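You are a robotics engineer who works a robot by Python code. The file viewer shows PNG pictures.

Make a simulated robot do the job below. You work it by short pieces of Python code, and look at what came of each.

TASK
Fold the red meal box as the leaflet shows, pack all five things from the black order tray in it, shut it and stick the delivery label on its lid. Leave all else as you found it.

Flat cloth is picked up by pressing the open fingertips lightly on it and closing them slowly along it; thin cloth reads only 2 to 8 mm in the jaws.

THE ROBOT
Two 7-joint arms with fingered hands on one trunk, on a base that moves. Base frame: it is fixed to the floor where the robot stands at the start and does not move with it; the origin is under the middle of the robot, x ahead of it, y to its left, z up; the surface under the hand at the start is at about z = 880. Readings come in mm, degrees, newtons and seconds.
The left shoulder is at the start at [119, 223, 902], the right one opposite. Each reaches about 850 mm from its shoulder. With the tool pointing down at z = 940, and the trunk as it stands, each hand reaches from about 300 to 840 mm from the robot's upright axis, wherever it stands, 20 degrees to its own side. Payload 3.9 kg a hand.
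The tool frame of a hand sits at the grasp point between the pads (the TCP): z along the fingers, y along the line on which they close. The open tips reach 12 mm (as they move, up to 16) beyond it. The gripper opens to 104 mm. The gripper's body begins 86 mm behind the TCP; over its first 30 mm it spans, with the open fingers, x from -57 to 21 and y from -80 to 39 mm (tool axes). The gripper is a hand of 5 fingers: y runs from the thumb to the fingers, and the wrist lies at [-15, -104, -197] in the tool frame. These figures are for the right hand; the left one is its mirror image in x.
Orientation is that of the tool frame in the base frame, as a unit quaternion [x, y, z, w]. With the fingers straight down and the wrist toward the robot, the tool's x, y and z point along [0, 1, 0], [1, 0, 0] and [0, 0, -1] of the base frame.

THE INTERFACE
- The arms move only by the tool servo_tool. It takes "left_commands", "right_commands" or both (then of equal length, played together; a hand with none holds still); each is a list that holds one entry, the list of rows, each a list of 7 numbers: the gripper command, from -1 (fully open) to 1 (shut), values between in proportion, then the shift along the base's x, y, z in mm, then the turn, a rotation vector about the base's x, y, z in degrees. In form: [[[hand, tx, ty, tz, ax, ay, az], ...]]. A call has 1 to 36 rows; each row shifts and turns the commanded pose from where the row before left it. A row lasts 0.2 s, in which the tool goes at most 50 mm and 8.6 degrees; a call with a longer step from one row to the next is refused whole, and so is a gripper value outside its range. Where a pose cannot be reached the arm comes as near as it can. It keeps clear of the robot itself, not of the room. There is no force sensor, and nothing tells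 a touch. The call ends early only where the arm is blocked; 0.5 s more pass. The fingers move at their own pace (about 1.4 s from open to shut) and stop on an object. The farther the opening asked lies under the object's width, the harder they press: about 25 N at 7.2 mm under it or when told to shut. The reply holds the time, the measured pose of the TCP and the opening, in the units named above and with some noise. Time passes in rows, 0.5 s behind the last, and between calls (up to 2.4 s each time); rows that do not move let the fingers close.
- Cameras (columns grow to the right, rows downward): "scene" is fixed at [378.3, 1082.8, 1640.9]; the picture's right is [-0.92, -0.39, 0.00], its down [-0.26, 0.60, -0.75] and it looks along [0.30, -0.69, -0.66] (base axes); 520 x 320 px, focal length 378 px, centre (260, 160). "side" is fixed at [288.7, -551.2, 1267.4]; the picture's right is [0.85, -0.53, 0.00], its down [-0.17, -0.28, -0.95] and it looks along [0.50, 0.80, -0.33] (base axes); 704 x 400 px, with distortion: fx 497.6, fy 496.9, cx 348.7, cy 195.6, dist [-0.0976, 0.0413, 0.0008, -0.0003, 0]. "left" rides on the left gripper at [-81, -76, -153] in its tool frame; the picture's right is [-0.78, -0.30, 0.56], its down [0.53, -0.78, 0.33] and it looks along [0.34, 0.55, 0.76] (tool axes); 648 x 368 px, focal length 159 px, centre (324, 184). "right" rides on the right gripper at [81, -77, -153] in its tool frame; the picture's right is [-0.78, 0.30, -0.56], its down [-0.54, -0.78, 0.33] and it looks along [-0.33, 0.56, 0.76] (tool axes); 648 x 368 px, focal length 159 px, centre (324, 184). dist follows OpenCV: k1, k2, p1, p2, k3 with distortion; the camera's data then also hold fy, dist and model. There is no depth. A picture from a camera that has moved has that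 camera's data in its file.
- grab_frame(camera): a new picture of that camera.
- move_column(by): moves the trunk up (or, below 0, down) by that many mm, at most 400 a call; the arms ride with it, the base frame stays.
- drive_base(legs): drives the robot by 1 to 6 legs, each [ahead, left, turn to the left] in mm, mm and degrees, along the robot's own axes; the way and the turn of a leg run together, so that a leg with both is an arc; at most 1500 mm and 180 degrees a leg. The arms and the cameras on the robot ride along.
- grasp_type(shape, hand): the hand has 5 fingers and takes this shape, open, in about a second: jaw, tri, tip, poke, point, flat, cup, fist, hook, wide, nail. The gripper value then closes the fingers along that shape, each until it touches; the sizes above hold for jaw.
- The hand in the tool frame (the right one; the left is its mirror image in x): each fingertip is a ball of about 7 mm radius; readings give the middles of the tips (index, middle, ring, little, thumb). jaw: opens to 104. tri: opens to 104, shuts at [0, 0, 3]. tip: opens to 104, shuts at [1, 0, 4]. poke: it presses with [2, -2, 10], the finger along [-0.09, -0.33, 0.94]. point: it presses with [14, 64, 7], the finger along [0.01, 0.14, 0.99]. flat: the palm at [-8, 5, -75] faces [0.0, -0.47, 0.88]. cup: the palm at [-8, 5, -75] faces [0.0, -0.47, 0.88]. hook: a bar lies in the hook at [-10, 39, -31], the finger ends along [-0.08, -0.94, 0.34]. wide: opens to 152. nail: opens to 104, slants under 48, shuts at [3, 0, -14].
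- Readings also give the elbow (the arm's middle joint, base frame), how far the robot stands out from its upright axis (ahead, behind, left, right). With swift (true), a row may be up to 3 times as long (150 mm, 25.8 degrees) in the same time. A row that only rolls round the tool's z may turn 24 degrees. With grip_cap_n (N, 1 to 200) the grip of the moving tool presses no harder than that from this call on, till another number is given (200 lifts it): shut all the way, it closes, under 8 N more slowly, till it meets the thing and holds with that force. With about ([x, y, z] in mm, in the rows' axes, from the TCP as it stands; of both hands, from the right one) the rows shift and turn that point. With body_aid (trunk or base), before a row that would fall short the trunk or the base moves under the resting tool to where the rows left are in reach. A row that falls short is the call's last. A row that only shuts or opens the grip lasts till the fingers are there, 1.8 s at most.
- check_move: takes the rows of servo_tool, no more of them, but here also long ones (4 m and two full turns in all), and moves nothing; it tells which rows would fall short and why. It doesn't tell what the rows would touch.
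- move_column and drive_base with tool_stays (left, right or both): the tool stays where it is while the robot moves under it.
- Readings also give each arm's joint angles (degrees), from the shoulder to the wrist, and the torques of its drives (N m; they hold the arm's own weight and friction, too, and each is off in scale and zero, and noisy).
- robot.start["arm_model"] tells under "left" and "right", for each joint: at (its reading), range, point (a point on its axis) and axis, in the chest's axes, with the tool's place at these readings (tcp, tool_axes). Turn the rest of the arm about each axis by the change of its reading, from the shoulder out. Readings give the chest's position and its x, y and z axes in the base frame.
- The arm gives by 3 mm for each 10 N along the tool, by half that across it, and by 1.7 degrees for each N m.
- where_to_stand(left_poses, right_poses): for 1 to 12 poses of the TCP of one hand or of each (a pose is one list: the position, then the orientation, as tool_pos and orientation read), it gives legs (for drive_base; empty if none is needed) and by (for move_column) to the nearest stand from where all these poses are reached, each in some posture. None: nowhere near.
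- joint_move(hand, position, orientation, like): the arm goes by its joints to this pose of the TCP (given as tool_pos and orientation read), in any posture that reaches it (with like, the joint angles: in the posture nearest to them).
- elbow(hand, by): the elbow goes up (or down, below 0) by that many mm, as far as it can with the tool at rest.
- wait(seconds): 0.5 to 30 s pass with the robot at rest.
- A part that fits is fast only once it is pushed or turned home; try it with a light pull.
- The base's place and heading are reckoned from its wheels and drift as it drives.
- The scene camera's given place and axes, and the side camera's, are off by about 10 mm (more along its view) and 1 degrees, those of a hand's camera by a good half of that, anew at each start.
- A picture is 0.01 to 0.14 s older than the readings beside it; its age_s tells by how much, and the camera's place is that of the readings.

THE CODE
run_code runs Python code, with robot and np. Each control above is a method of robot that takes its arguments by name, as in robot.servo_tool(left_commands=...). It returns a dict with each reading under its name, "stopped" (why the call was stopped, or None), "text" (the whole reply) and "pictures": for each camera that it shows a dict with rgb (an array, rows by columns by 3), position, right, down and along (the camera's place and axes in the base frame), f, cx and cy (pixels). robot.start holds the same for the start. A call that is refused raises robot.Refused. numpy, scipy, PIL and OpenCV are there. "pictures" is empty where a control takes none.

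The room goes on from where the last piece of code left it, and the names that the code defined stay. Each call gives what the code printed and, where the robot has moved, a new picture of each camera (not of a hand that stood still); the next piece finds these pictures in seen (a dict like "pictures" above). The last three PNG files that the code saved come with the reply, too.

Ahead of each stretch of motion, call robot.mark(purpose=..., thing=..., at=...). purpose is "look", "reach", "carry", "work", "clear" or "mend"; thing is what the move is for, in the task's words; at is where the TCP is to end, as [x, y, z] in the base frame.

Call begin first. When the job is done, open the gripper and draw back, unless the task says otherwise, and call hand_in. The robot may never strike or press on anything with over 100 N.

Request:
begin()

```text
The code runs in /workdir/runs/start0.
time_s: 0.0
left_tool_pos: [415.4, 439.9, 1117.2]
left_orientation: [0.707, 0.707, -0.001, 0.001]
left_opening: 103.7
left_shape: jaw
left_fingertips: [[-5.7, 58.2, 3.6], [10.6, 59.1, 4.0], [28.0, 59.6, -0.9], [43.4, 57.0, -19.1], [0.0, -59.6, 1.7]]
left_joint angles: [30.4, 122.8, 39.7, 79.5, 117.0, -99.9, 10.9]
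left_joint torques: [5.56, 15.59, 3.55, -3.09, -0.17, 0.94, -0.01]
left_elbow: [108.6, 492.6, 1090.5]
right_tool_pos: [435.8, -0.4, 1163.3]
right_orientation: [0.707, 0.707, 0.0, 0.0]
right_opening: 103.7
right_shape: jaw
right_fingertips: [[6.5, 58.1, 2.4], [-10.9, 59.4, 4.6], [-28.0, 58.3, -0.5], [-43.7, 58.1, -19.3], [-0.4, -59.3, 1.4]]
right_joint angles: [168.1, 8.7, -72.2, 67.7, -79.9, 115.2, -115.9]
right_joint torques: [10.14, 2.37, 3.7, -2.88, -0.43, -0.41, -0.05]
right_elbow: [298.8, -251.5, 1176.4]
trunk travel left (down, up): [-55.0, 337.0]
robot x, y, heading: [-2.4, -2.0, -0.3]
stands out: [513.0, 457.0, 567.0, 328.0]
chest position: [84.6, 1.6, 917.1]
chest axes: [[0.9208, -0.0007, -0.3902], [0.0, 1.0, -0.0019], [0.3902, 0.0017, 0.9207]]
at 0 s; pictures: scene, right, left, side
```

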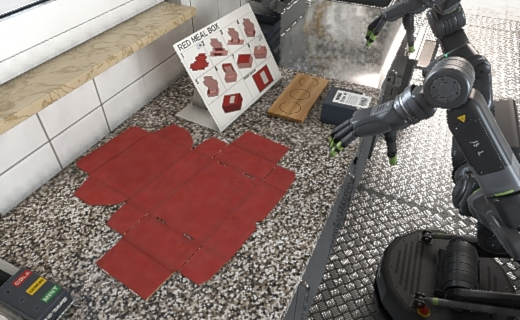

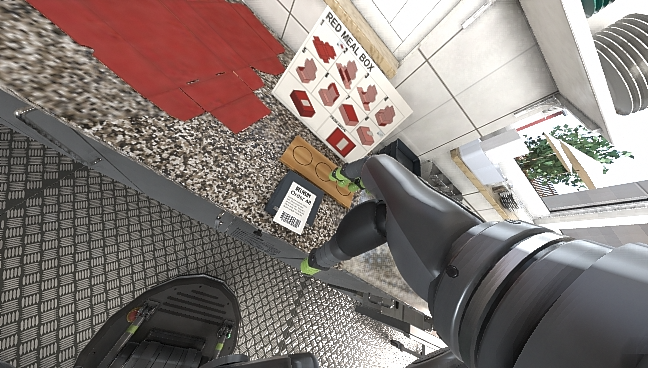

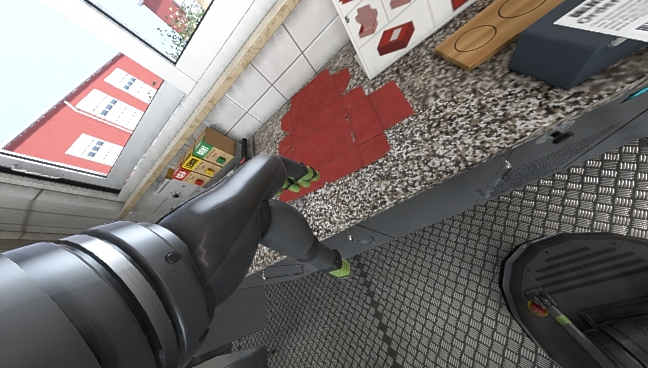

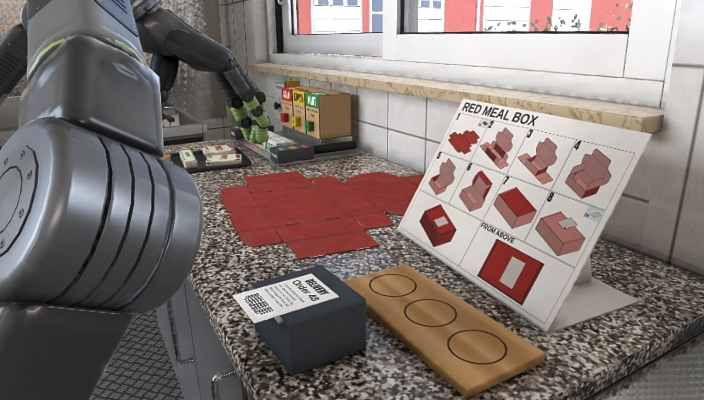

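```python
import numpy as np, cv2, os
from PIL import Image
print(os.getcwd())
print(robot.start.keys())
P=robot.start['pictures']
for k,v in P.items():
    print(k,{a:(b if a!='rgb' else b.shape) for a,b in v.items()})
def crop(img,x0,y0,x1,y1,s,name):
    im=Image.fromarray(np.asarray(img).astype(np.uint8)).crop((x0,y0,x1,y1))
    im=im.resize((int((x1-x0)*s),int((y1-y0)*s)),Image.LANCZOS)
    im.save(name)
crop(P['side']['rgb'],390,90,660,340,5,'a.png')
crop(P['scene']['rgb'],0,0,520,320,3,'b.png')
crop(P['side']['rgb'],100,50,450,280,4,'c.png')
print(robot.start['arm_model'])
```

```text
/workdir/runs/start0
dict_keys(['stopped', 'text', 'time_s', 'left_tool_pos', 'left_orientation', 'left_opening', 'left_shape', 'left_fingertips', 'left_joint angles', 'left_joint torques', 'left_elbow', 'right_tool_pos', 'right_orientation', 'right_opening', 'right_shape', 'right_fingertips', 'right_joint angles', 'right_joint torques', 'right_elbow', 'trunk travel left (down, up)', 'robot x, y, heading', 'stands out', 'chest position', 'chest axes', 'pictures', 'arm_model'])
scene {'position': array([ 378.3, 1082.8, 1640.9]), 'right': array([-0.9188, -0.3947,  0.    ]), 'down': array([-0.2593,  0.6035, -0.7541]), 'along': array([ 0.2977, -0.6928, -0.6568]), 'f': 378.0, 'cx': 260.0, 'cy': 160.0, 'age_s': 0.071, 'rgb': (320, 520, 3)}
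right {'position': array([ 360.4,   80. , 1316.2]), 'right': array([ 0.2975, -0.7763,  0.5558]), 'down': array([-0.7775, -0.5349, -0.3309]), 'along': array([ 0.5541, -0.3337, -0.7626]), 'f': 159.4, 'cx': 324.0, 'cy': 184.0, 'age_s': 0.087, 'rgb': (368, 648, 3)}
left {'position': array([ 337.2,  358.8, 1269.9]), 'right': array([-0.2956, -0.7777, -0.5548]), 'down': array([-0.7778,  0.533 , -0.3328]), 'along': array([ 0.5545,  0.3332, -0.7626]), 'f': 159.4, 'cx': 324.0, 'cy': 184.0, 'age_s': 0.089, 'rgb': (368, 648, 3)}
side {'position': array([ 288.7, -551.2, 1267.4]), 'right': array([ 0.847 , -0.5316,  0.    ]), 'down': array([-0.1731, -0.2759, -0.9455]), 'along': array([ 0.5026,  0.8008, -0.3257]), 'f': 497.6, 'cx': 348.7, 'cy': 195.6, 'fy': 496.9, 'dist': array([-0.0976,  0.0413,  0.0008, -0.0003,  0.    ]), 'model': 'radial', 'age_s': 0.087, 'rgb': (400, 704, 3)}
{'left': {'at': [30.43, 122.79, 39.65, 79.52, 116.96, -99.93, 10.94], 'range': [[-66.0, 170.0], [-23.0, 147.0], [-147.0, 147.0], [2.0, 144.0], [-164.0, 164.0], [-115.0, 115.0], [-172.0, 172.0]], 'point': [[37.8, 151.8, 0.3], [37.8, 221.3, 0.5], [10.7, 303.9, 46.4], [-44.8, 489.5, 170.8], [-19.3, 489.0, 266.3], [49.4, 450.3, 456.2], [97.0, 450.5, 428.7]], 'axis': [[0.0007, -1.0, -0.0017], [0.8612, -0.0002, 0.5083], [0.2759, -0.8396, -0.4678], [0.8782, 0.418, -0.2323], [-0.3339, 0.1882, -0.9236], [-0.093, -0.9817, -0.1664], [-0.8664, -0.0026, 0.4994]], 'slides': [False, False, False, False, False, False, False], 'tcp': [222.7, 435.9, 315.5], 'tool_axes': [[-0.0018, 1.0, 0.002], [0.9202, 0.0009, 0.3914], [0.3913, 0.0026, -0.9202]]}, 'right': {'at': [168.07, 8.73, -72.22, 67.71, -79.86, 115.24, -115.87], 'range': [[-66.0, 170.0], [-23.0, 147.0], [-147.0, 147.0], [2.0, 144.0], [-164.0, 164.0], [-115.0, 115.0], [-172.0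, 172.0]], 'point': [[38.1, -155.2, -0.2], [38.1, -224.8, -0.3], [58.0, -239.8, 94.7], [99.0, -256.2, 320.7], [88.1, -187.5, 390.9], [52.4, -20.5, 505.4], [100.1, -20.3, 477.9]], 'axis': [[0.0007, -1.0, -0.0017], [0.9788, 0.0011, -0.2046], [0.2024, -0.1533, 0.9672], [-0.9413, -0.3028, 0.149], [-0.1732, 0.8123, 0.557], [-0.4509, 0.4374, -0.7781], [0.8659, 0.0027, -0.5002]], 'slides': [False, False, False, False, False, False, False], 'tcp': [225.6, -4.9, 364.7], 'tool_axes': [[-0.0017, 1.0, 0.0025], [0.9206, 0.0006, 0.3905], [0.3905, 0.0029, -0.9206]]}}
at 0 s; pictures: a.png, b.png, c.png
```

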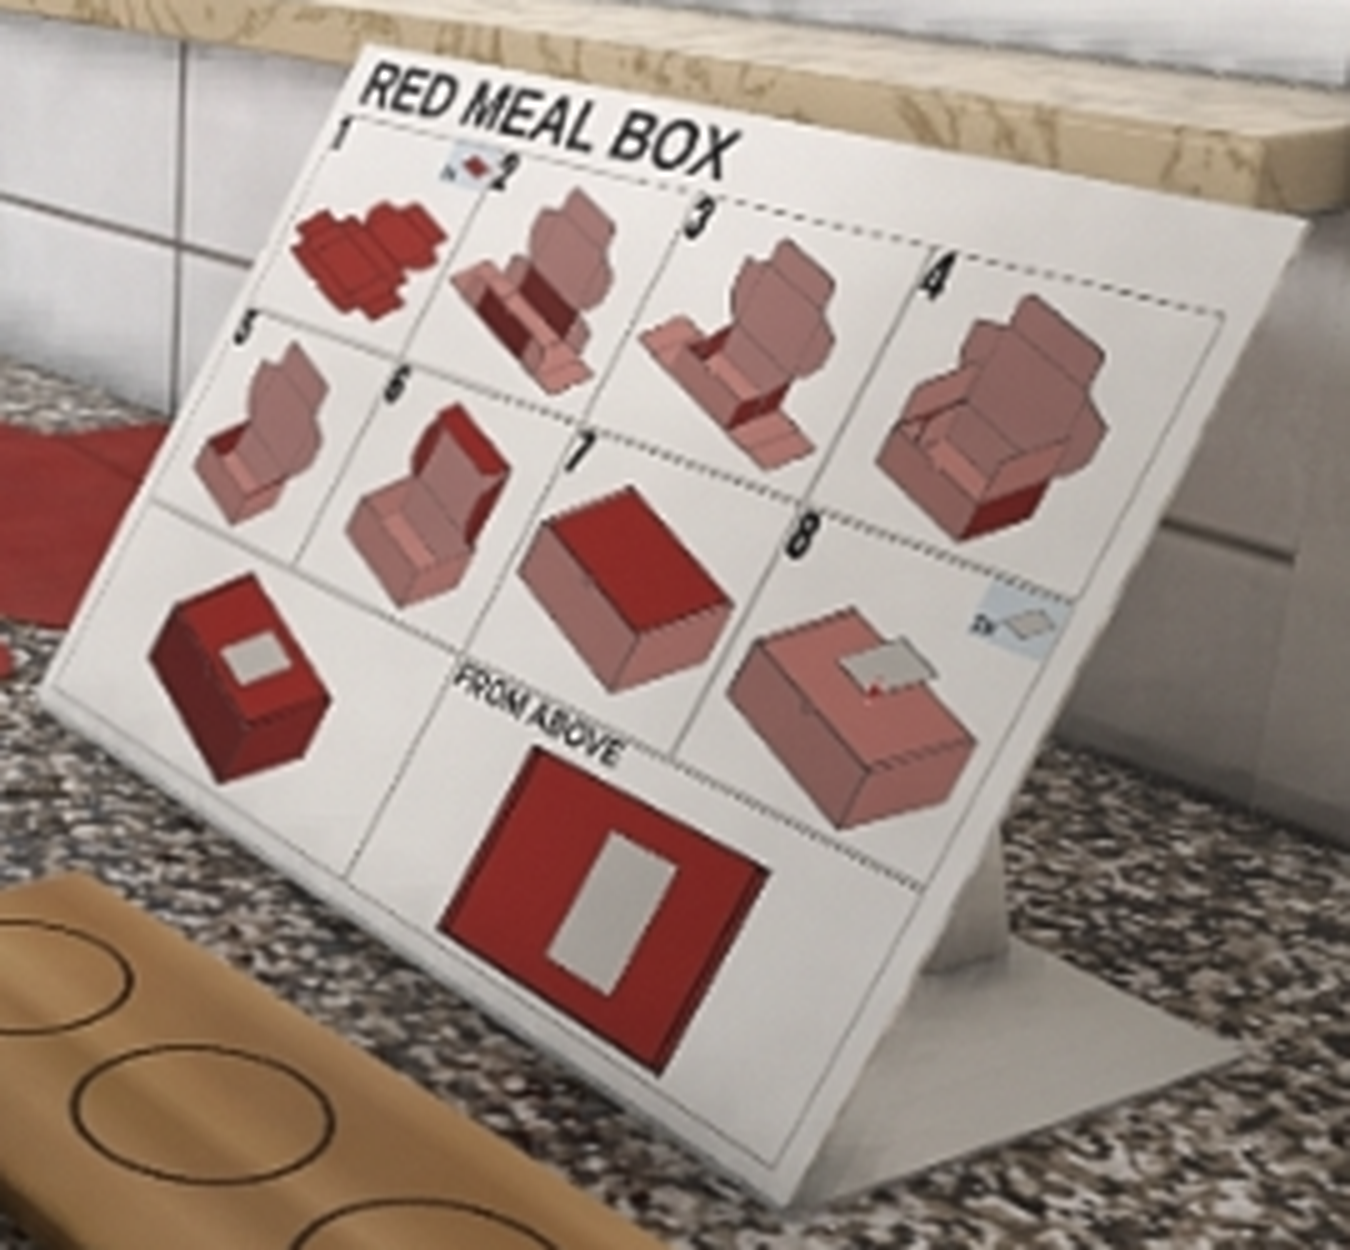

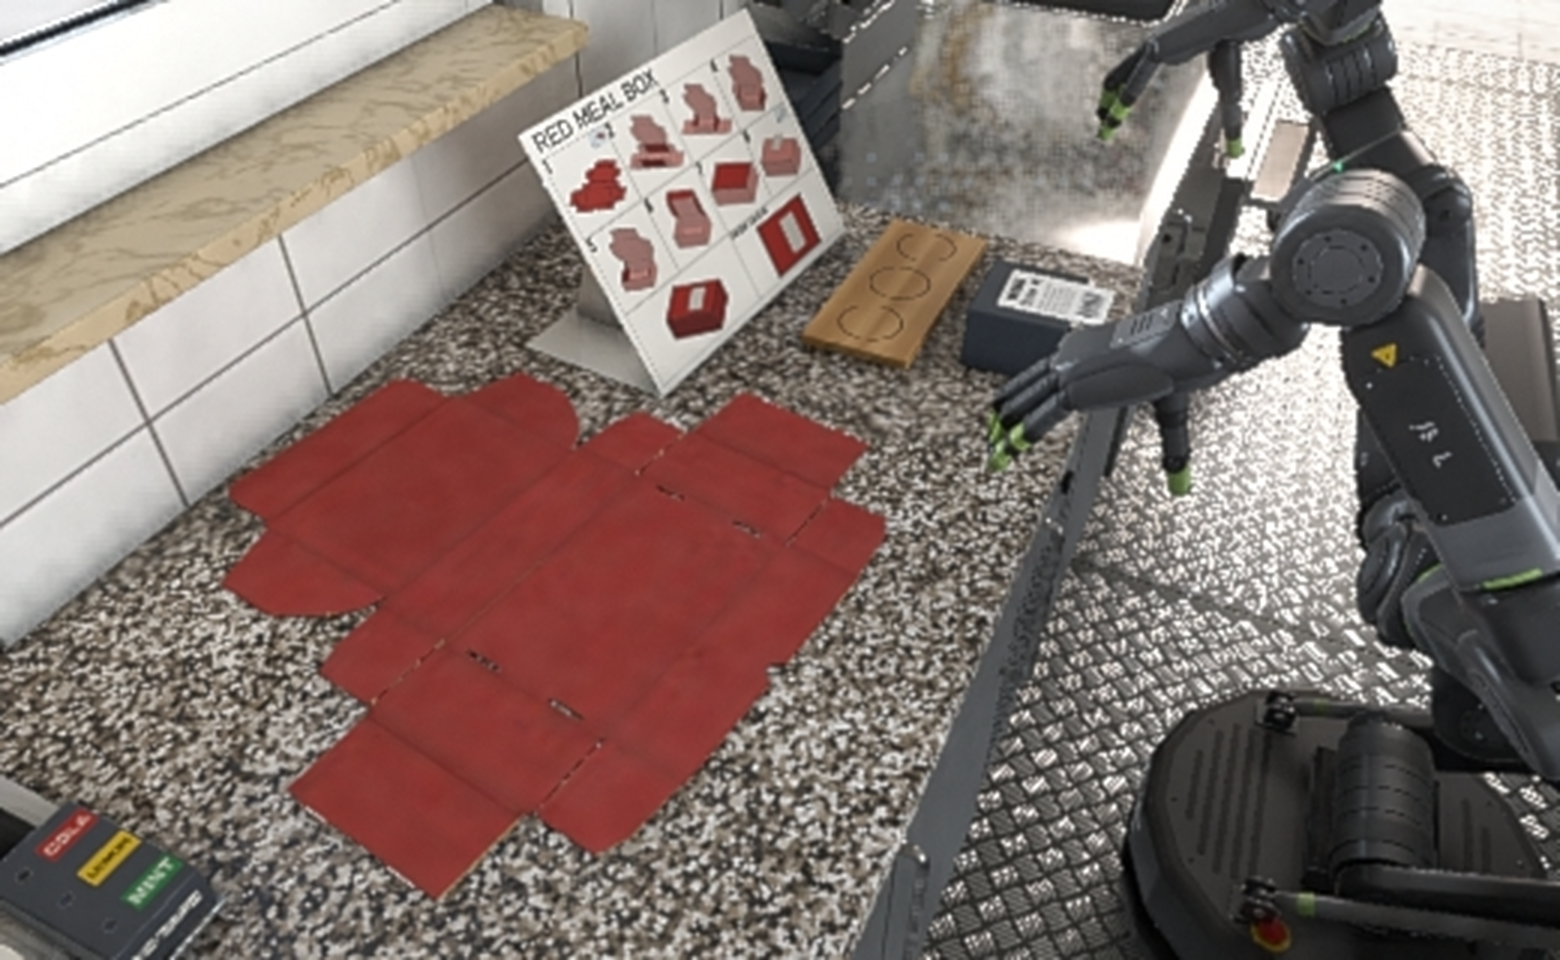

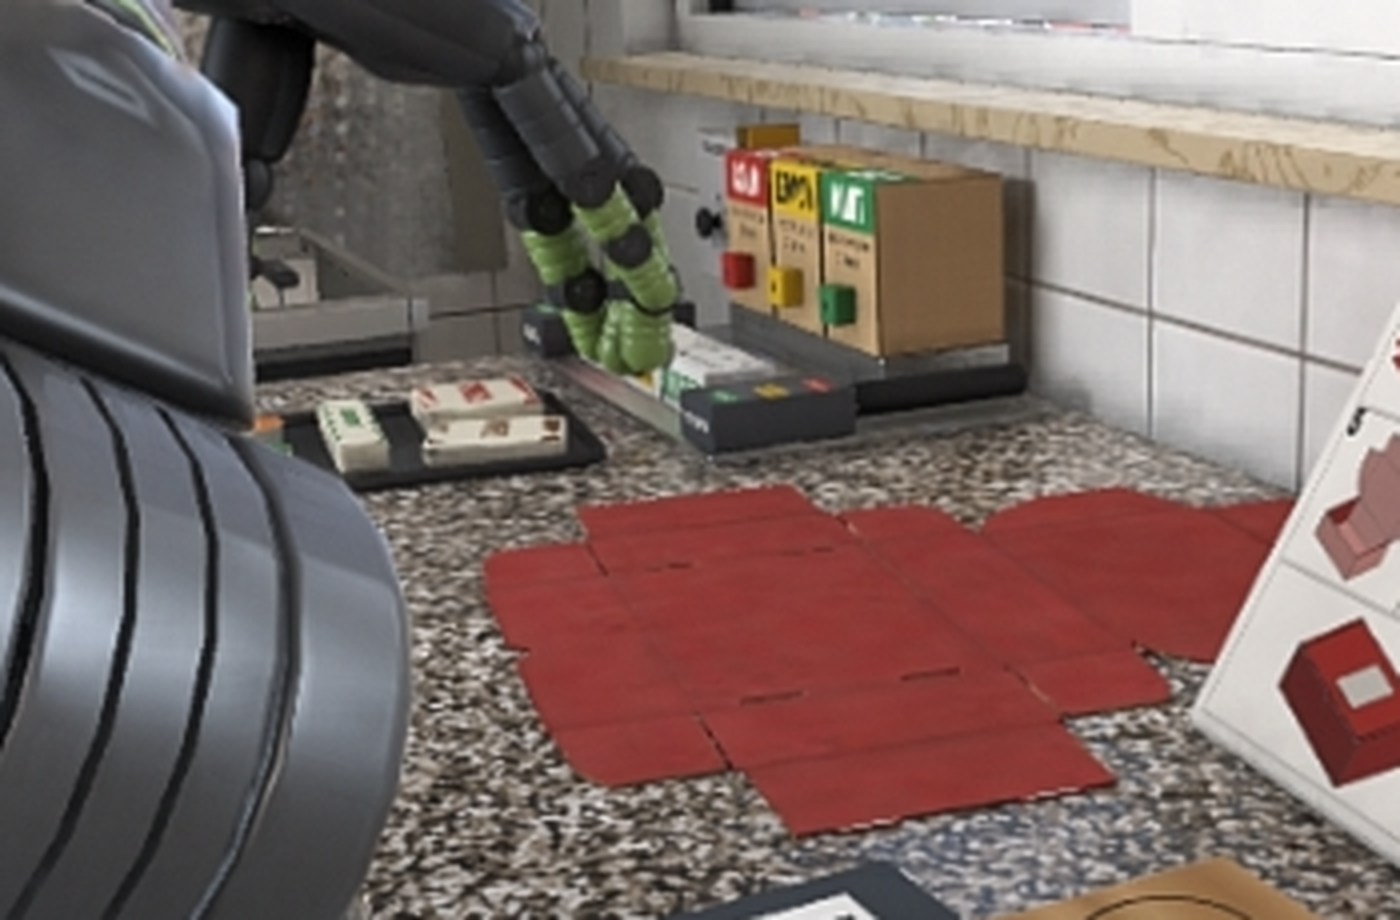

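```python
def grab(cam,n=1):
    ims=[]
    for i in range(n):
        r=robot.grab_frame(camera=cam)
        p=r['pictures'][cam]
        ims.append(p['rgb'].astype(np.float32))
    p=dict(p); p['rgb']=np.clip(np.mean(ims,0),0,255).astype(np.uint8)
    return p
import time
t=time.time()
S0={c:grab(c,6) for c in ['scene','side','left','right']}
print(time.time()-t)
r=robot.grab_frame(camera='side'); print(r['text']); print(r.keys())
def proj(p,X):
    X=np.atleast_2d(np.asarray(X,float)); d=X-p['position']
    z=d@p['along']; x=(d@p['right'])/z; y=(d@p['down'])/z
    if 'dist' in p:
        k1,k2,p1,p2,k3=p['dist']; r2=x*x+y*y
        f=1+k1*r2+k2*r2*r2+k3*r2**3
        x,y=x*f+2*p1*x*y+p2*(r2+2*x*x), y*f+p1*(r2+2*y*y)+2*p2*x*y
    u=np.stack([p['f']*x+p['cx'],p.get('fy',p['f'])*y+p['cy']],-1)
    u[z<=1]=-1e4
    return u
def ray(p,uv):
    uv=np.atleast_2d(np.asarray(uv,float))
    x=(uv[:,0]-p['cx'])/p['f']; y=(uv[:,1]-p['cy'])/p.get('fy',p['f'])
    if 'dist' in p:
        n=cv2.undistortPoints(np.stack([x,y],-1)[:,None,:],np.eye(3),np.array(p['dist'],float))[:,0,:]
        x,y=n[:,0],n[:,1]
    d=x[:,None]*p['right']+y[:,None]*p['down']+p['along']
    return d/np.linalg.norm(d,axis=1,keepdims=True)
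def onz(p,uv,z=880):
    d=ray(p,uv); t=(z-p['position'][2])/d[:,2]
    return p['position']+d*t[:,None]
def ortho(p,x0,x1,y0,y1,z=880,s=1.0):
    # image up = +x, image left=+y
    xs=np.arange(x1,x0,-1/s); ys=np.arange(y1,y0,-1/s)
    X,Y=np.meshgrid(xs,ys,indexing='ij')
    u=proj(p,np.stack([X.ravel(),Y.ravel(),np.full(X.size,z)],-1)).reshape(X.shape+(2,)).astype(np.float32)
    return cv2.remap(p['rgb'],u[...,0]-0.5,u[...,1]-0.5,cv2.INTER_CUBIC)
def grid(im,x0,x1,y0,y1,s,step=50):
    im=im.copy()
    for x in np.arange(np.ceil(x0/step)*step,x1,step):
        r=int((x1-x)*s); cv2.line(im,(0,r),(12,r),(0,255,255),1); cv2.putText(im,str(int(x)),(14,r+4),0,0.4,(0,255,255),1)
        for y in np.arange(np.ceil(y0/step)*step,y1,step):
            cv2.drawMarker(im,(int((y1-y)*s),r),(0,255,255),cv2.MARKER_CROSS,5,1)
    for y in np.arange(np.ceil(y0/step)*step,y1,step):
        c=int((y1-y)*s); cv2.line(im,(c,0),(c,12),(0,255,255),1); cv2.putText(im,str(int(y)),(c-12,24),0,0.4,(0,255,255),1)
    return im
def sv(im,name): Image.fromarray(im).save(name)
b=(400,1200,-350,1100)
sv(grid(ortho(S0['scene'],*b,s=1.1),*b,1.1),'a.png')
sv(grid(ortho(S0['side'],*b,s=1.1),*b,1.1),'b.png')
src=np.float32([[463,98.5],[652,134],[547.5,332],[398,229]])
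H=cv2.getPerspectiveTransform(src,np.float32([[0,0],[1500,0],[1500,1100],[0,1100]]))
sv(cv2.warpPerspective(S0['side']['rgb'],H,(1500,1100),flags=cv2.INTER_LANCZOS4),'c.png')
```

```text
16.316026210784912
taken
dict_keys(['stopped', 'text', 'taken', 'pictures'])
at 0 s; pictures: a.png, b.png, c.png
```

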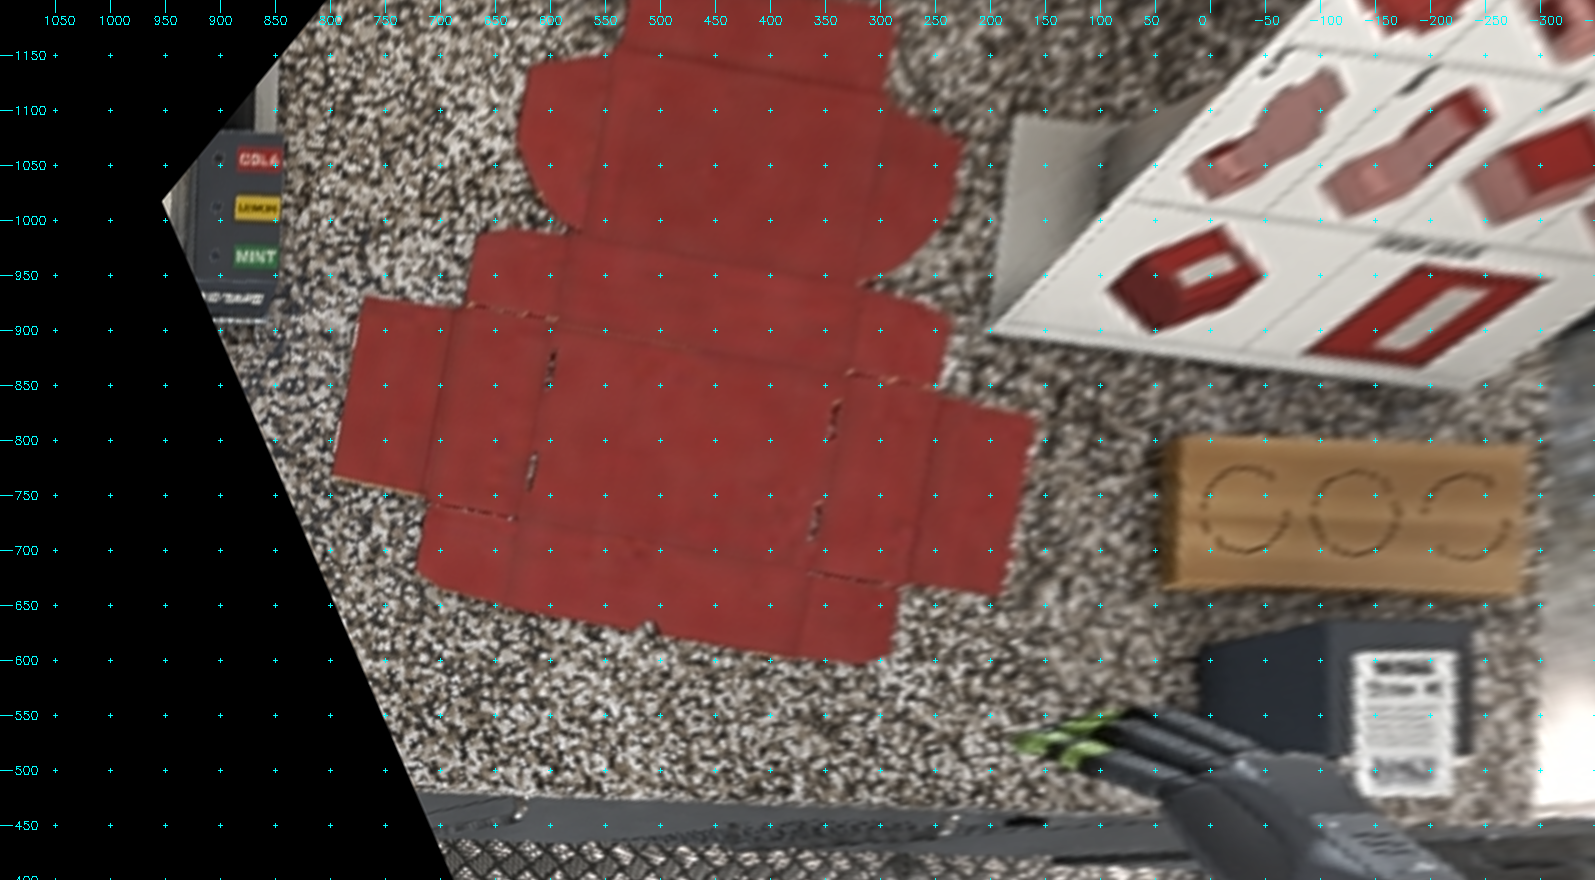

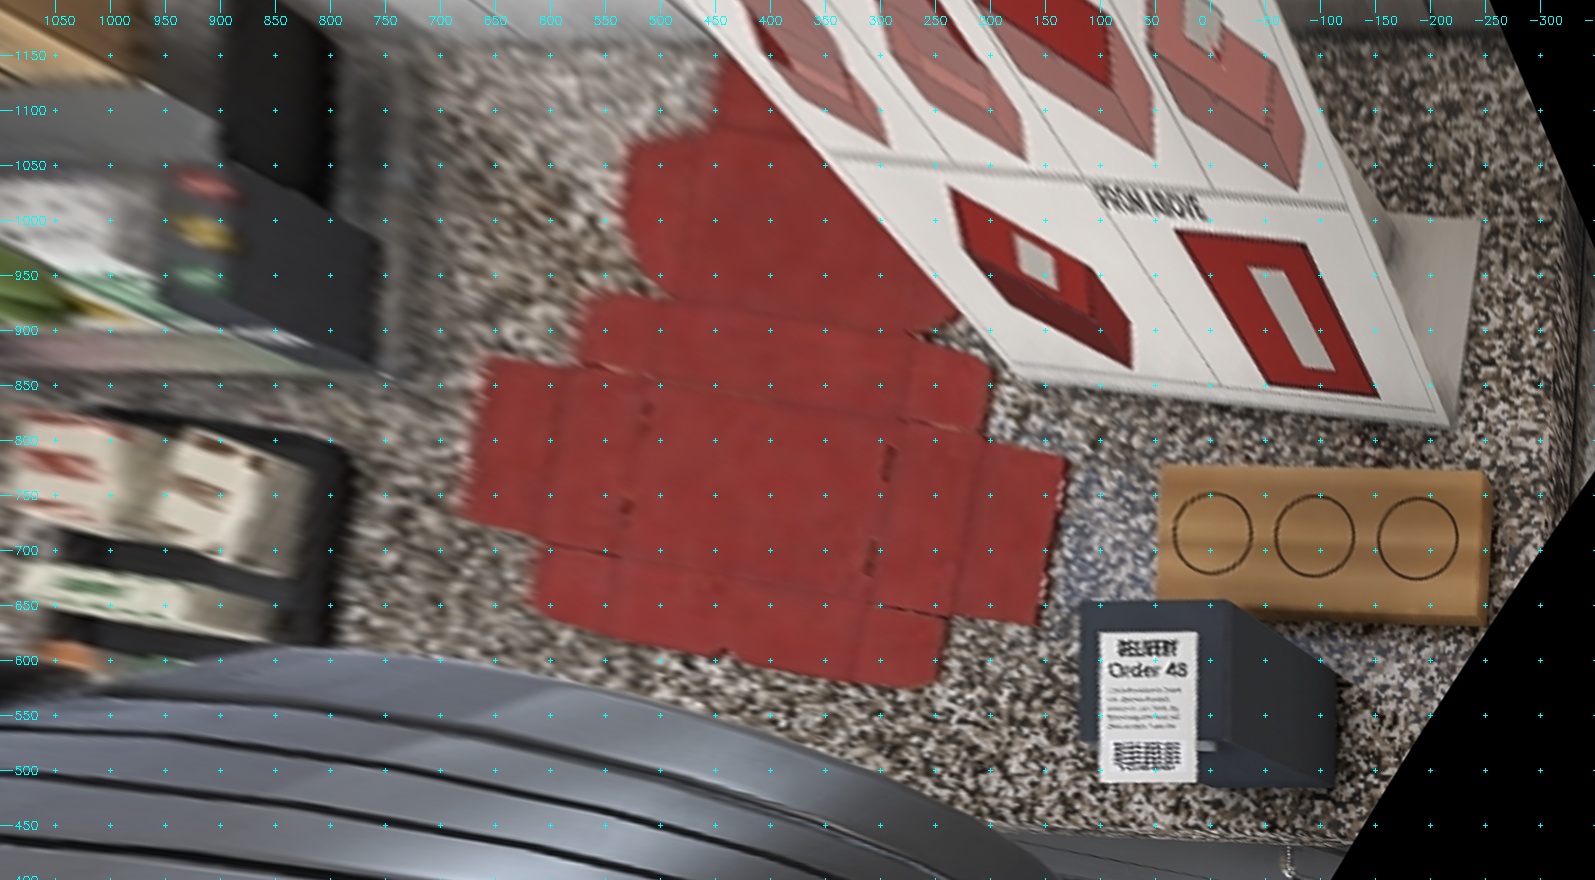

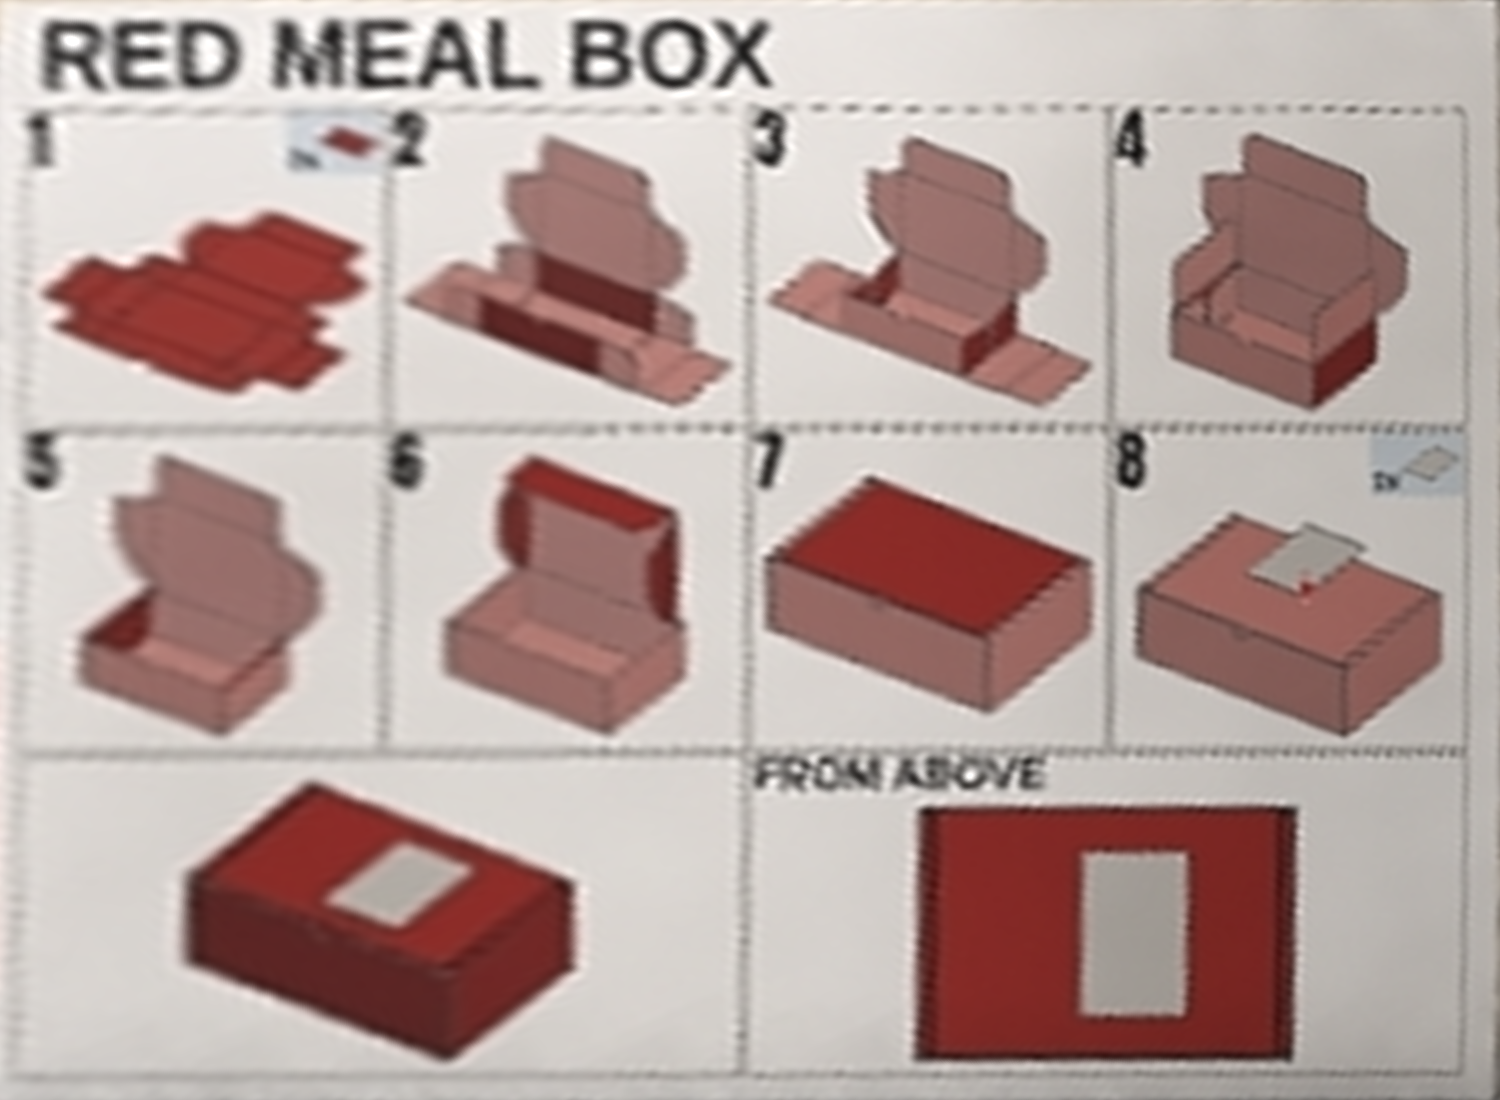

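```python
b=(400,1250,-350,1100)
sv(grid(ortho(S0['left'],*b,s=1.05),*b,1.05),'a.png')
sv(grid(ortho(S0['right'],*b,s=1.05),*b,1.05),'b.png')
crop(S0['scene']['rgb'],60,110,310,310,6,'c.png')
print(onz(S0['scene'],[[375,275],[380,255],[385,300]],z=250), onz(S0['scene'],[[375,275]],z=200))
```

```text
[[283.0069293   95.16902815 250.        ]
 [281.08827254 -12.45050619 250.        ]
 [226.48608049 191.58042917 250.        ]] [[279.58133901  59.66572195 200.        ]]
at 0 s; pictures: a.png, b.png, c.png
```

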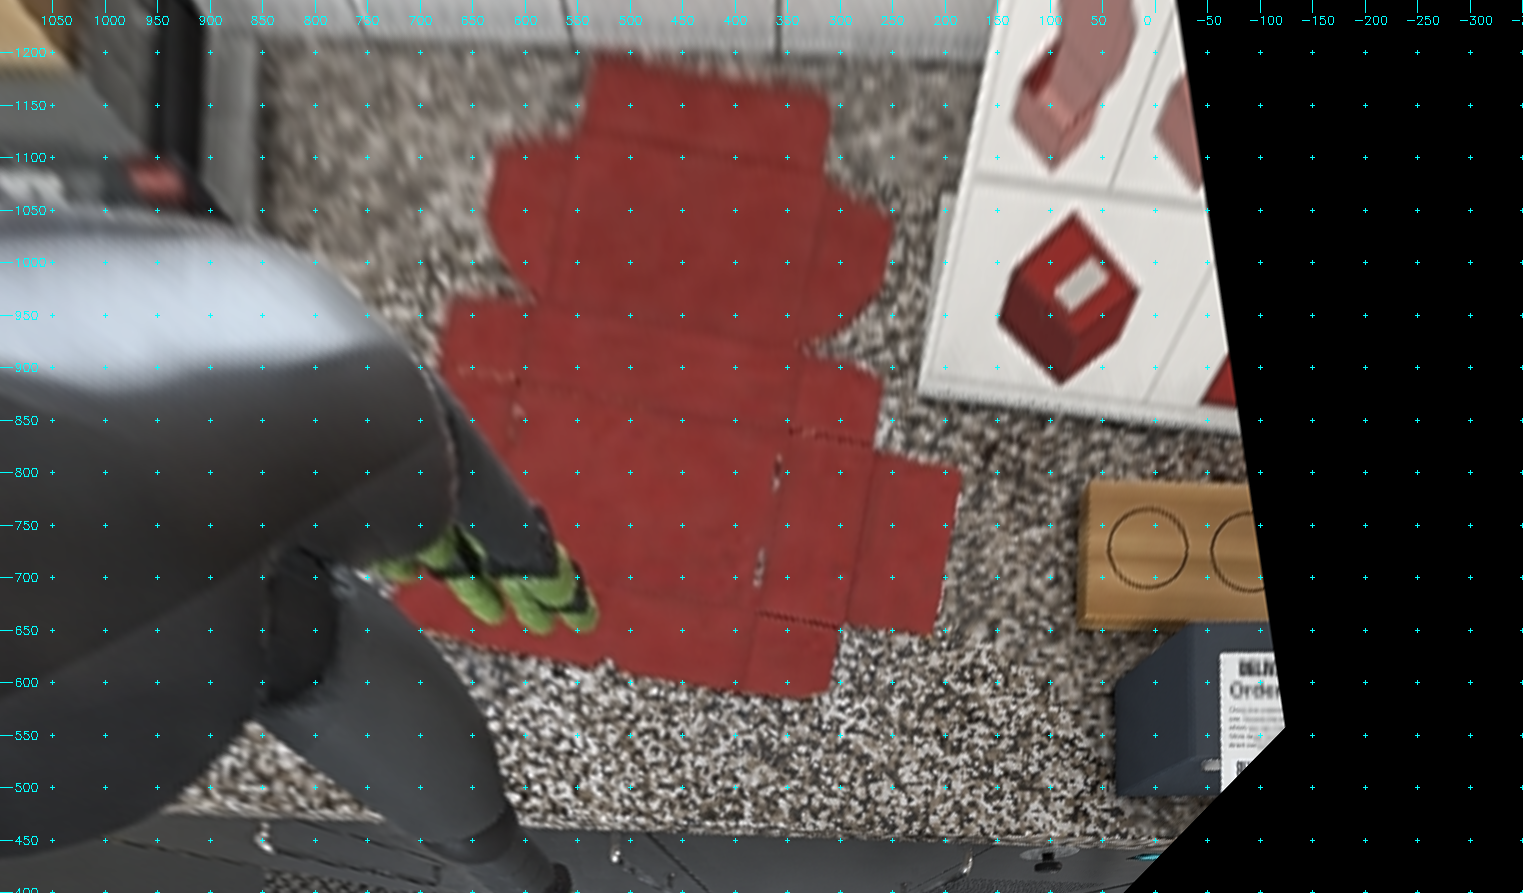

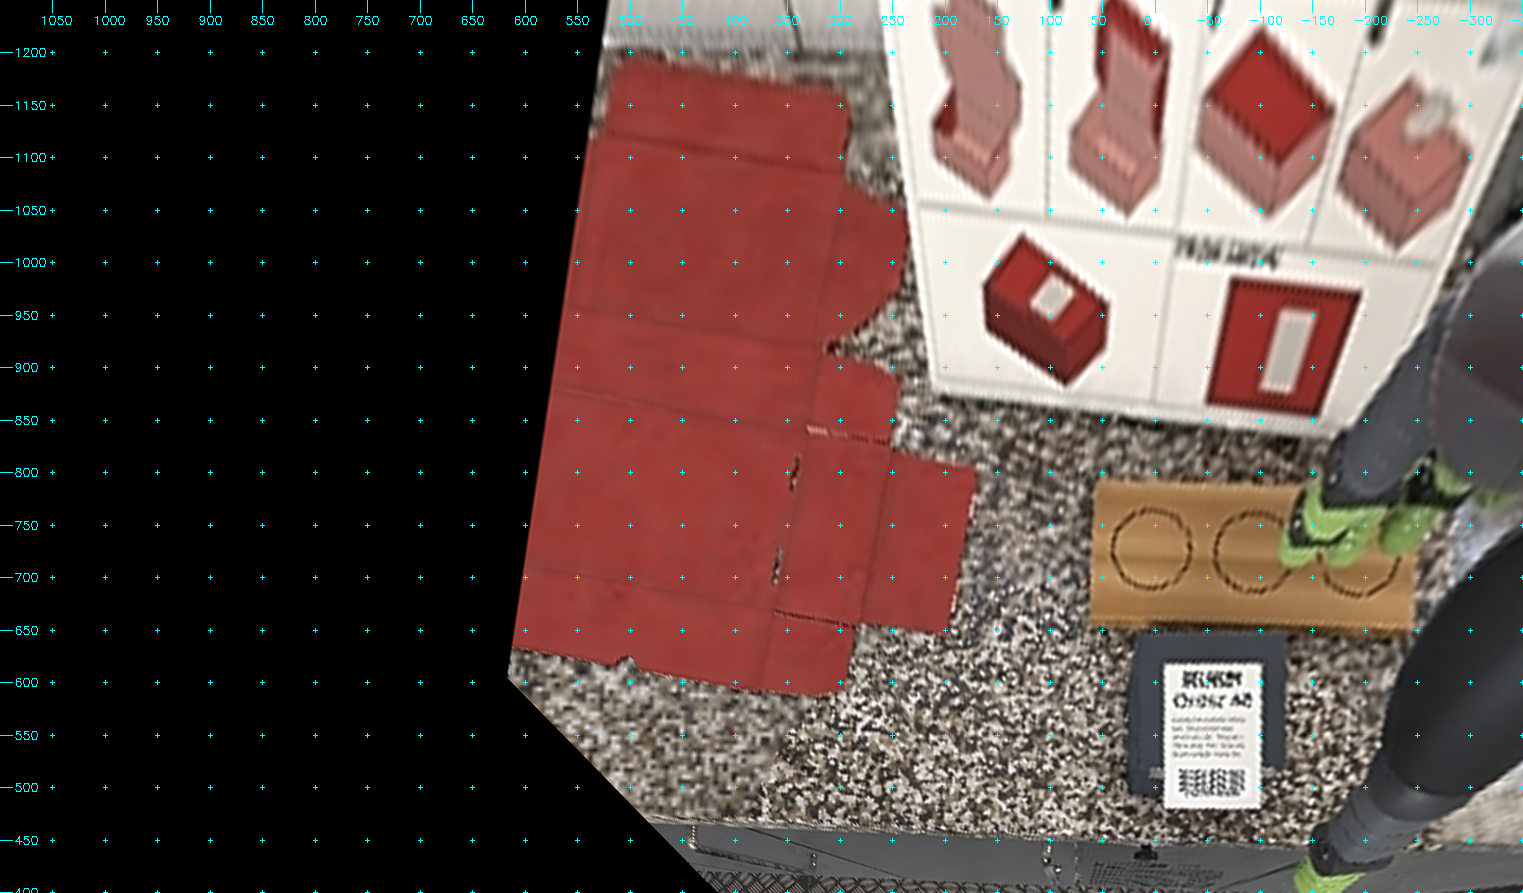

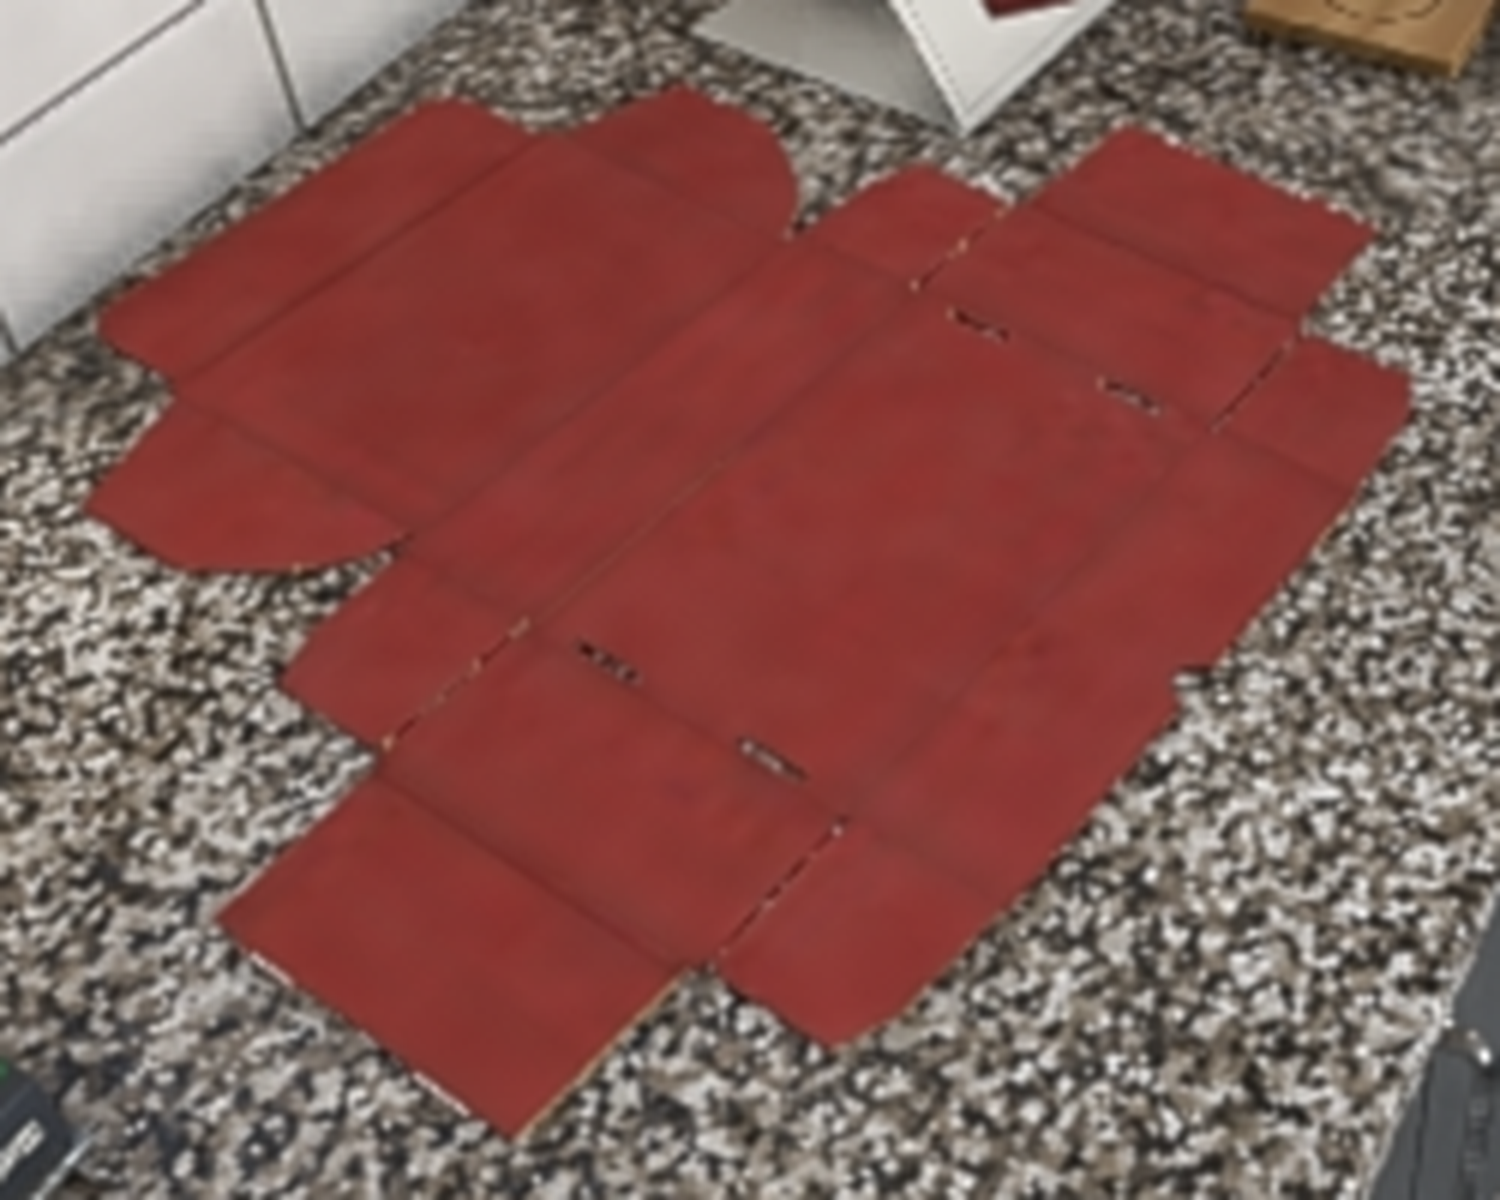

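```python
from scipy.optimize import least_squares
from scipy.spatial.transform import Rotation as Rot
from scipy import ndimage as ndi
def corr(p,c):
    # c: 6 vector in camera frame (mm, deg)
    R=np.stack([p['right'],p['down'],p['along']],1)
    U,_,Vt=np.linalg.svd(R); R=U@Vt
    q=dict(p); q['position']=p['position']+R@c[:3]
    R2=R@Rot.from_rotvec(np.radians(c[3:6])).as_matrix()
    q['right'],q['down'],q['along']=R2[:,0],R2[:,1],R2[:,2]
    return q
def o2p(cam,c,r,x1,y1,s): return proj(S0[cam],[x1-r/s,y1-c/s,880])[0]
man={'scene':{'rif':(1035,420),'rin':(1000,596),'lif':(365,296),'lin':(332,477),'no':(650,624),'rdf':(962,143),'ldf':(527,67)},
'side':{'rif':(1068,459),'rin':(1038,625),'lif':(487,357),'lin':(458,517),'no':(725,650),'ldf':(628,143)},
'left':{'rif':(962,471),'rin':(932,636),'no':(606,660),'ldf':(497,148),'rdf':(893,212)},
'right':{'rif':(978,470),'rin':(947,634),'no':(627,657)}}
obs=[]
for cam,d in man.items():
    for k,(c,r) in d.items():
        obs.append((cam,k,o2p(cam,c,r,*((1200,1100,1.1) if cam in('scene','side') else (1250,1100,1.05)))))
cams=['scene','side','left','right']
SIG={'scene':[10,10,20,1,1,1],'side':[10,10,20,1,1,1],'left':[5,5,8,.6,.6,.6],'right':[5,5,8,.6,.6,.6]}
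keys=sorted({o[1] for o in obs})
def res(x):
    z=x[24]; out=[]
    C={c:corr(S0[c],x[6*i:6*i+6]) for i,c in enumerate(cams)}
    for cam,k,uv in obs:
        j=keys.index(k); out+=list((proj(C[cam],[x[25+2*j],x[26+2*j],z])[0]-uv)/0.7)
    for i,c in enumerate(cams): out+=list(x[6*i:6*i+6]/SIG[c])
    return np.array(out)
x0=np.r_[np.zeros(24),870,np.concatenate([onz(S0['scene'],[o[2] for o in obs if o[0]=='scene' and o[1]==k])[0,:2] for k in keys])]
sol=least_squares(res,x0); x=sol.x
np.set_printoptions(precision=2,suppress=True,linewidth=160)
print(x[:24].reshape(4,6),x[24],sol.cost); print(dict(zip(keys,x[25:].reshape(-1,2))))
CAL={c:x[6*i:6*i+6].copy() for i,c in enumerate(cams)}; ZT=x[24]
print(res(x))
```

```text
[[-1.77  4.87  2.41 -0.57  0.11  0.14]
 [ 0.93 -1.66 -4.6   0.98 -0.42  0.3 ]
 [ 2.05 -1.41  0.19  0.17 -0.08  0.17]
 [-0.9  -0.74 -5.07  0.19 -0.37  0.06]] 873.513668338266 3.4958959370077145
{'ldf': array([1131.04,  630.55]), 'lif': array([924.89, 777.59]), 'lin': array([763.47, 806.79]), 'no': array([627.93, 522.02]), 'rdf': array([1058.42,  243.1 ]), 'rif': array([809.54, 177.83]), 'rin': array([650.17, 207.65])}
[-0.28  0.01  0.57 -0.12  0.33  0.47 -0.27 -0.41 -0.18  0.34 -0.3   0.06  0.09 -0.25 -0.06  0.24  0.11 -0.35  0.57 -0.3  -0.59 -0.24  0.05  0.44 -0.11  0.13
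  0.03  0.   -0.17 -0.04  0.38 -0.18 -0.71 -0.16  0.55  0.26 -0.05  0.08  0.04 -0.03 -0.06 -0.07 -0.18  0.49  0.12 -0.57  0.11  0.14  0.09 -0.17 -0.23  0.98
 -0.42  0.3   0.41 -0.28  0.02  0.28 -0.13  0.28 -0.18 -0.15 -0.63  0.31 -0.62  0.1 ]
at 0 s; pictures: none, as the robot has not moved
```

```python
def gray(im): return cv2.cvtColor(im,cv2.COLOR_RGB2GRAY).astype(np.float32)
def match_pair(pa,pb,z,b,step=40,hw=22,sr=8,blur=1.5,thr=0.6,maskf=None):
    A=cv2.GaussianBlur(gray(ortho(pa,*b,z=z)),(0,0),blur); B=cv2.GaussianBlur(gray(ortho(pb,*b,z=z)),(0,0),blur)
    out=[]
    m=hw+sr
    for r in range(m,A.shape[0]-m,step):
        for c in range(m,A.shape[1]-m,step):
            X=np.array([b[1]-r,b[3]-c,z])
            if maskf is not None and not maskf(X): continue
            T=A[r-hw:r+hw+1,c-hw:c+hw+1]; Sx=B[r-m:r+m+1,c-m:c+m+1]
            if T.std()<6 or T.min()==0 or Sx.min()==0: continue
            M=cv2.matchTemplate(Sx,T,cv2.TM_CCOEFF_NORMED)
            i,j=np.unravel_index(M.argmax(),M.shape)
            if M[i,j]<thr or i in(0,2*sr) or j in (0,2*sr): continue
            Hxx=M[i+1,j]+M[i-1,j]-2*M[i,j]; Hyy=M[i,j+1]+M[i,j-1]-2*M[i,j]; Hxy=(M[i+1,j+1]+M[i-1,j-1]-M[i+1,j-1]-M[i-1,j+1])/4
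            Hm=np.array([[Hxx,Hxy],[Hxy,Hyy]]); ev=np.linalg.eigvalsh(-Hm)
            if ev[0]<0.012: continue
            d=-np.linalg.solve(Hm,[(M[i+1,j]-M[i-1,j])/2,(M[i,j+1]-M[i,j-1])/2])
            if np.abs(d).max()>1: continue
            Xb=X-np.array([i-sr+d[0],j-sr+d[1],0])
            out.append((proj(pa,X)[0],proj(pb,Xb)[0],X,M[i,j]))
    return out
def tablemask(X):
    x,y=X[:2]
    if x<490+0.03*y or x>1180: return False
    if y<90 and x>480: return False
    if y<240 and x>830: return False
    if y>830: return False
    return True
import itertools
def tips_world(r,h):
    R=Rot.from_quat(r[h+'_orientation']).as_matrix()
    return np.array(r[h+'_fingertips'])@R.T+np.array(r[h+'_tool_pos'])
for it in range(2):
    C={c:corr(S0[c],CAL[c]) for c in cams}
    MM={}
    for a_,b_ in itertools.combinations(cams,2):
        MM[a_,b_]=match_pair(C[a_],C[b_],ZT,(450,1220,50,900),step=25,maskf=tablemask)
    print({k:len(v) for k,v in MM.items()})
    def res(x):
        z=x[24]; out=[]
        C={c:corr(S0[c],x[6*i:6*i+6]) for i,c in enumerate(cams)}
        for (a_,b_),m in MM.items():
            if not m: continue
            d=onz(C[a_],[k[0] for k in m],z)-onz(C[b_],[k[1] for k in m],z)
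            out+=list(d[:,:2].ravel()/1.0)
        for i,c in enumerate(cams): out+=list(x[6*i:6*i+6]/SIG[c])
        return np.array(out)
    sol=least_squares(res,np.r_[np.concatenate([CAL[c] for c in cams]),ZT],loss='soft_l1'); x=sol.x
    CAL={c:x[6*i:6*i+6].copy() for i,c in enumerate(cams)}; ZT=x[24]
    print(x[:24].reshape(4,6),ZT,np.median(np.abs(res(x))))
C={c:corr(S0[c],CAL[c]) for c in cams}
def overlay(p,pts,box,s,rad=7):
    x0,y0,x1,y1=box
    im=np.array(Image.fromarray(p['rgb']).crop(box).resize((int((x1-x0)*s),int((y1-y0)*s)),Image.BICUBIC))
    for X in pts:
        u=proj(p,X)[0]; rr=rad*p['f']/((X-p['position'])@p['along'])*s
        if abs(u).max()<3000: cv2.circle(im,(int((u[0]-x0)*s),int((u[1]-y0)*s)),int(max(1,rr)),(255,0,255),1)
    return im
T=np.r_[tips_world(robot.start,'left'),tips_world(robot.start,'right')]
a=overlay(C['scene'],T,(320,10,430,180),6); b_=overlay(C['side'],T,(190,60,300,230),6)
sv(np.hstack([a,b_]),'a.png')
a=overlay(C['left'],T,(250,130,390,290),6); b_=overlay(C['right'],T,(260,130,400,290),6)
sv(np.hstack([a,b_]),'b.png')
```

```text
{('scene', 'side'): 85, ('scene', 'left'): 200, ('scene', 'right'): 158, ('side', 'left'): 112, ('side', 'right'): 112, ('left', 'right'): 162}
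[[ 22.14  -5.42  67.43  -0.28   0.24   0.1 ]
 [-15.8  -13.68  46.34   1.08  -0.86   0.5 ]
 [  8.73  -6.04  -0.53   0.3    0.06   0.12]
 [ -8.6   -4.11  -2.36   0.17  -0.69   0.19]] 897.9908381429225 0.13546138362937654
{('scene', 'side'): 145, ('scene', 'left'): 191, ('scene', 'right'): 148, ('side', 'left'): 111, ('side', 'right'): 101, ('left', 'right'): 145}
[[ 33.07  -8.98  91.73  -0.24   0.26   0.05]
 [-27.48 -17.37  65.28   1.11  -0.87   0.49]
 [ 12.6   -6.3   -0.25   0.28   0.09   0.1 ]
 [-14.27  -4.59  -2.04   0.14  -0.72   0.14]] 906.7985915000977 0.14047859481243563
at 0 s; pictures: a.png, b.png
```

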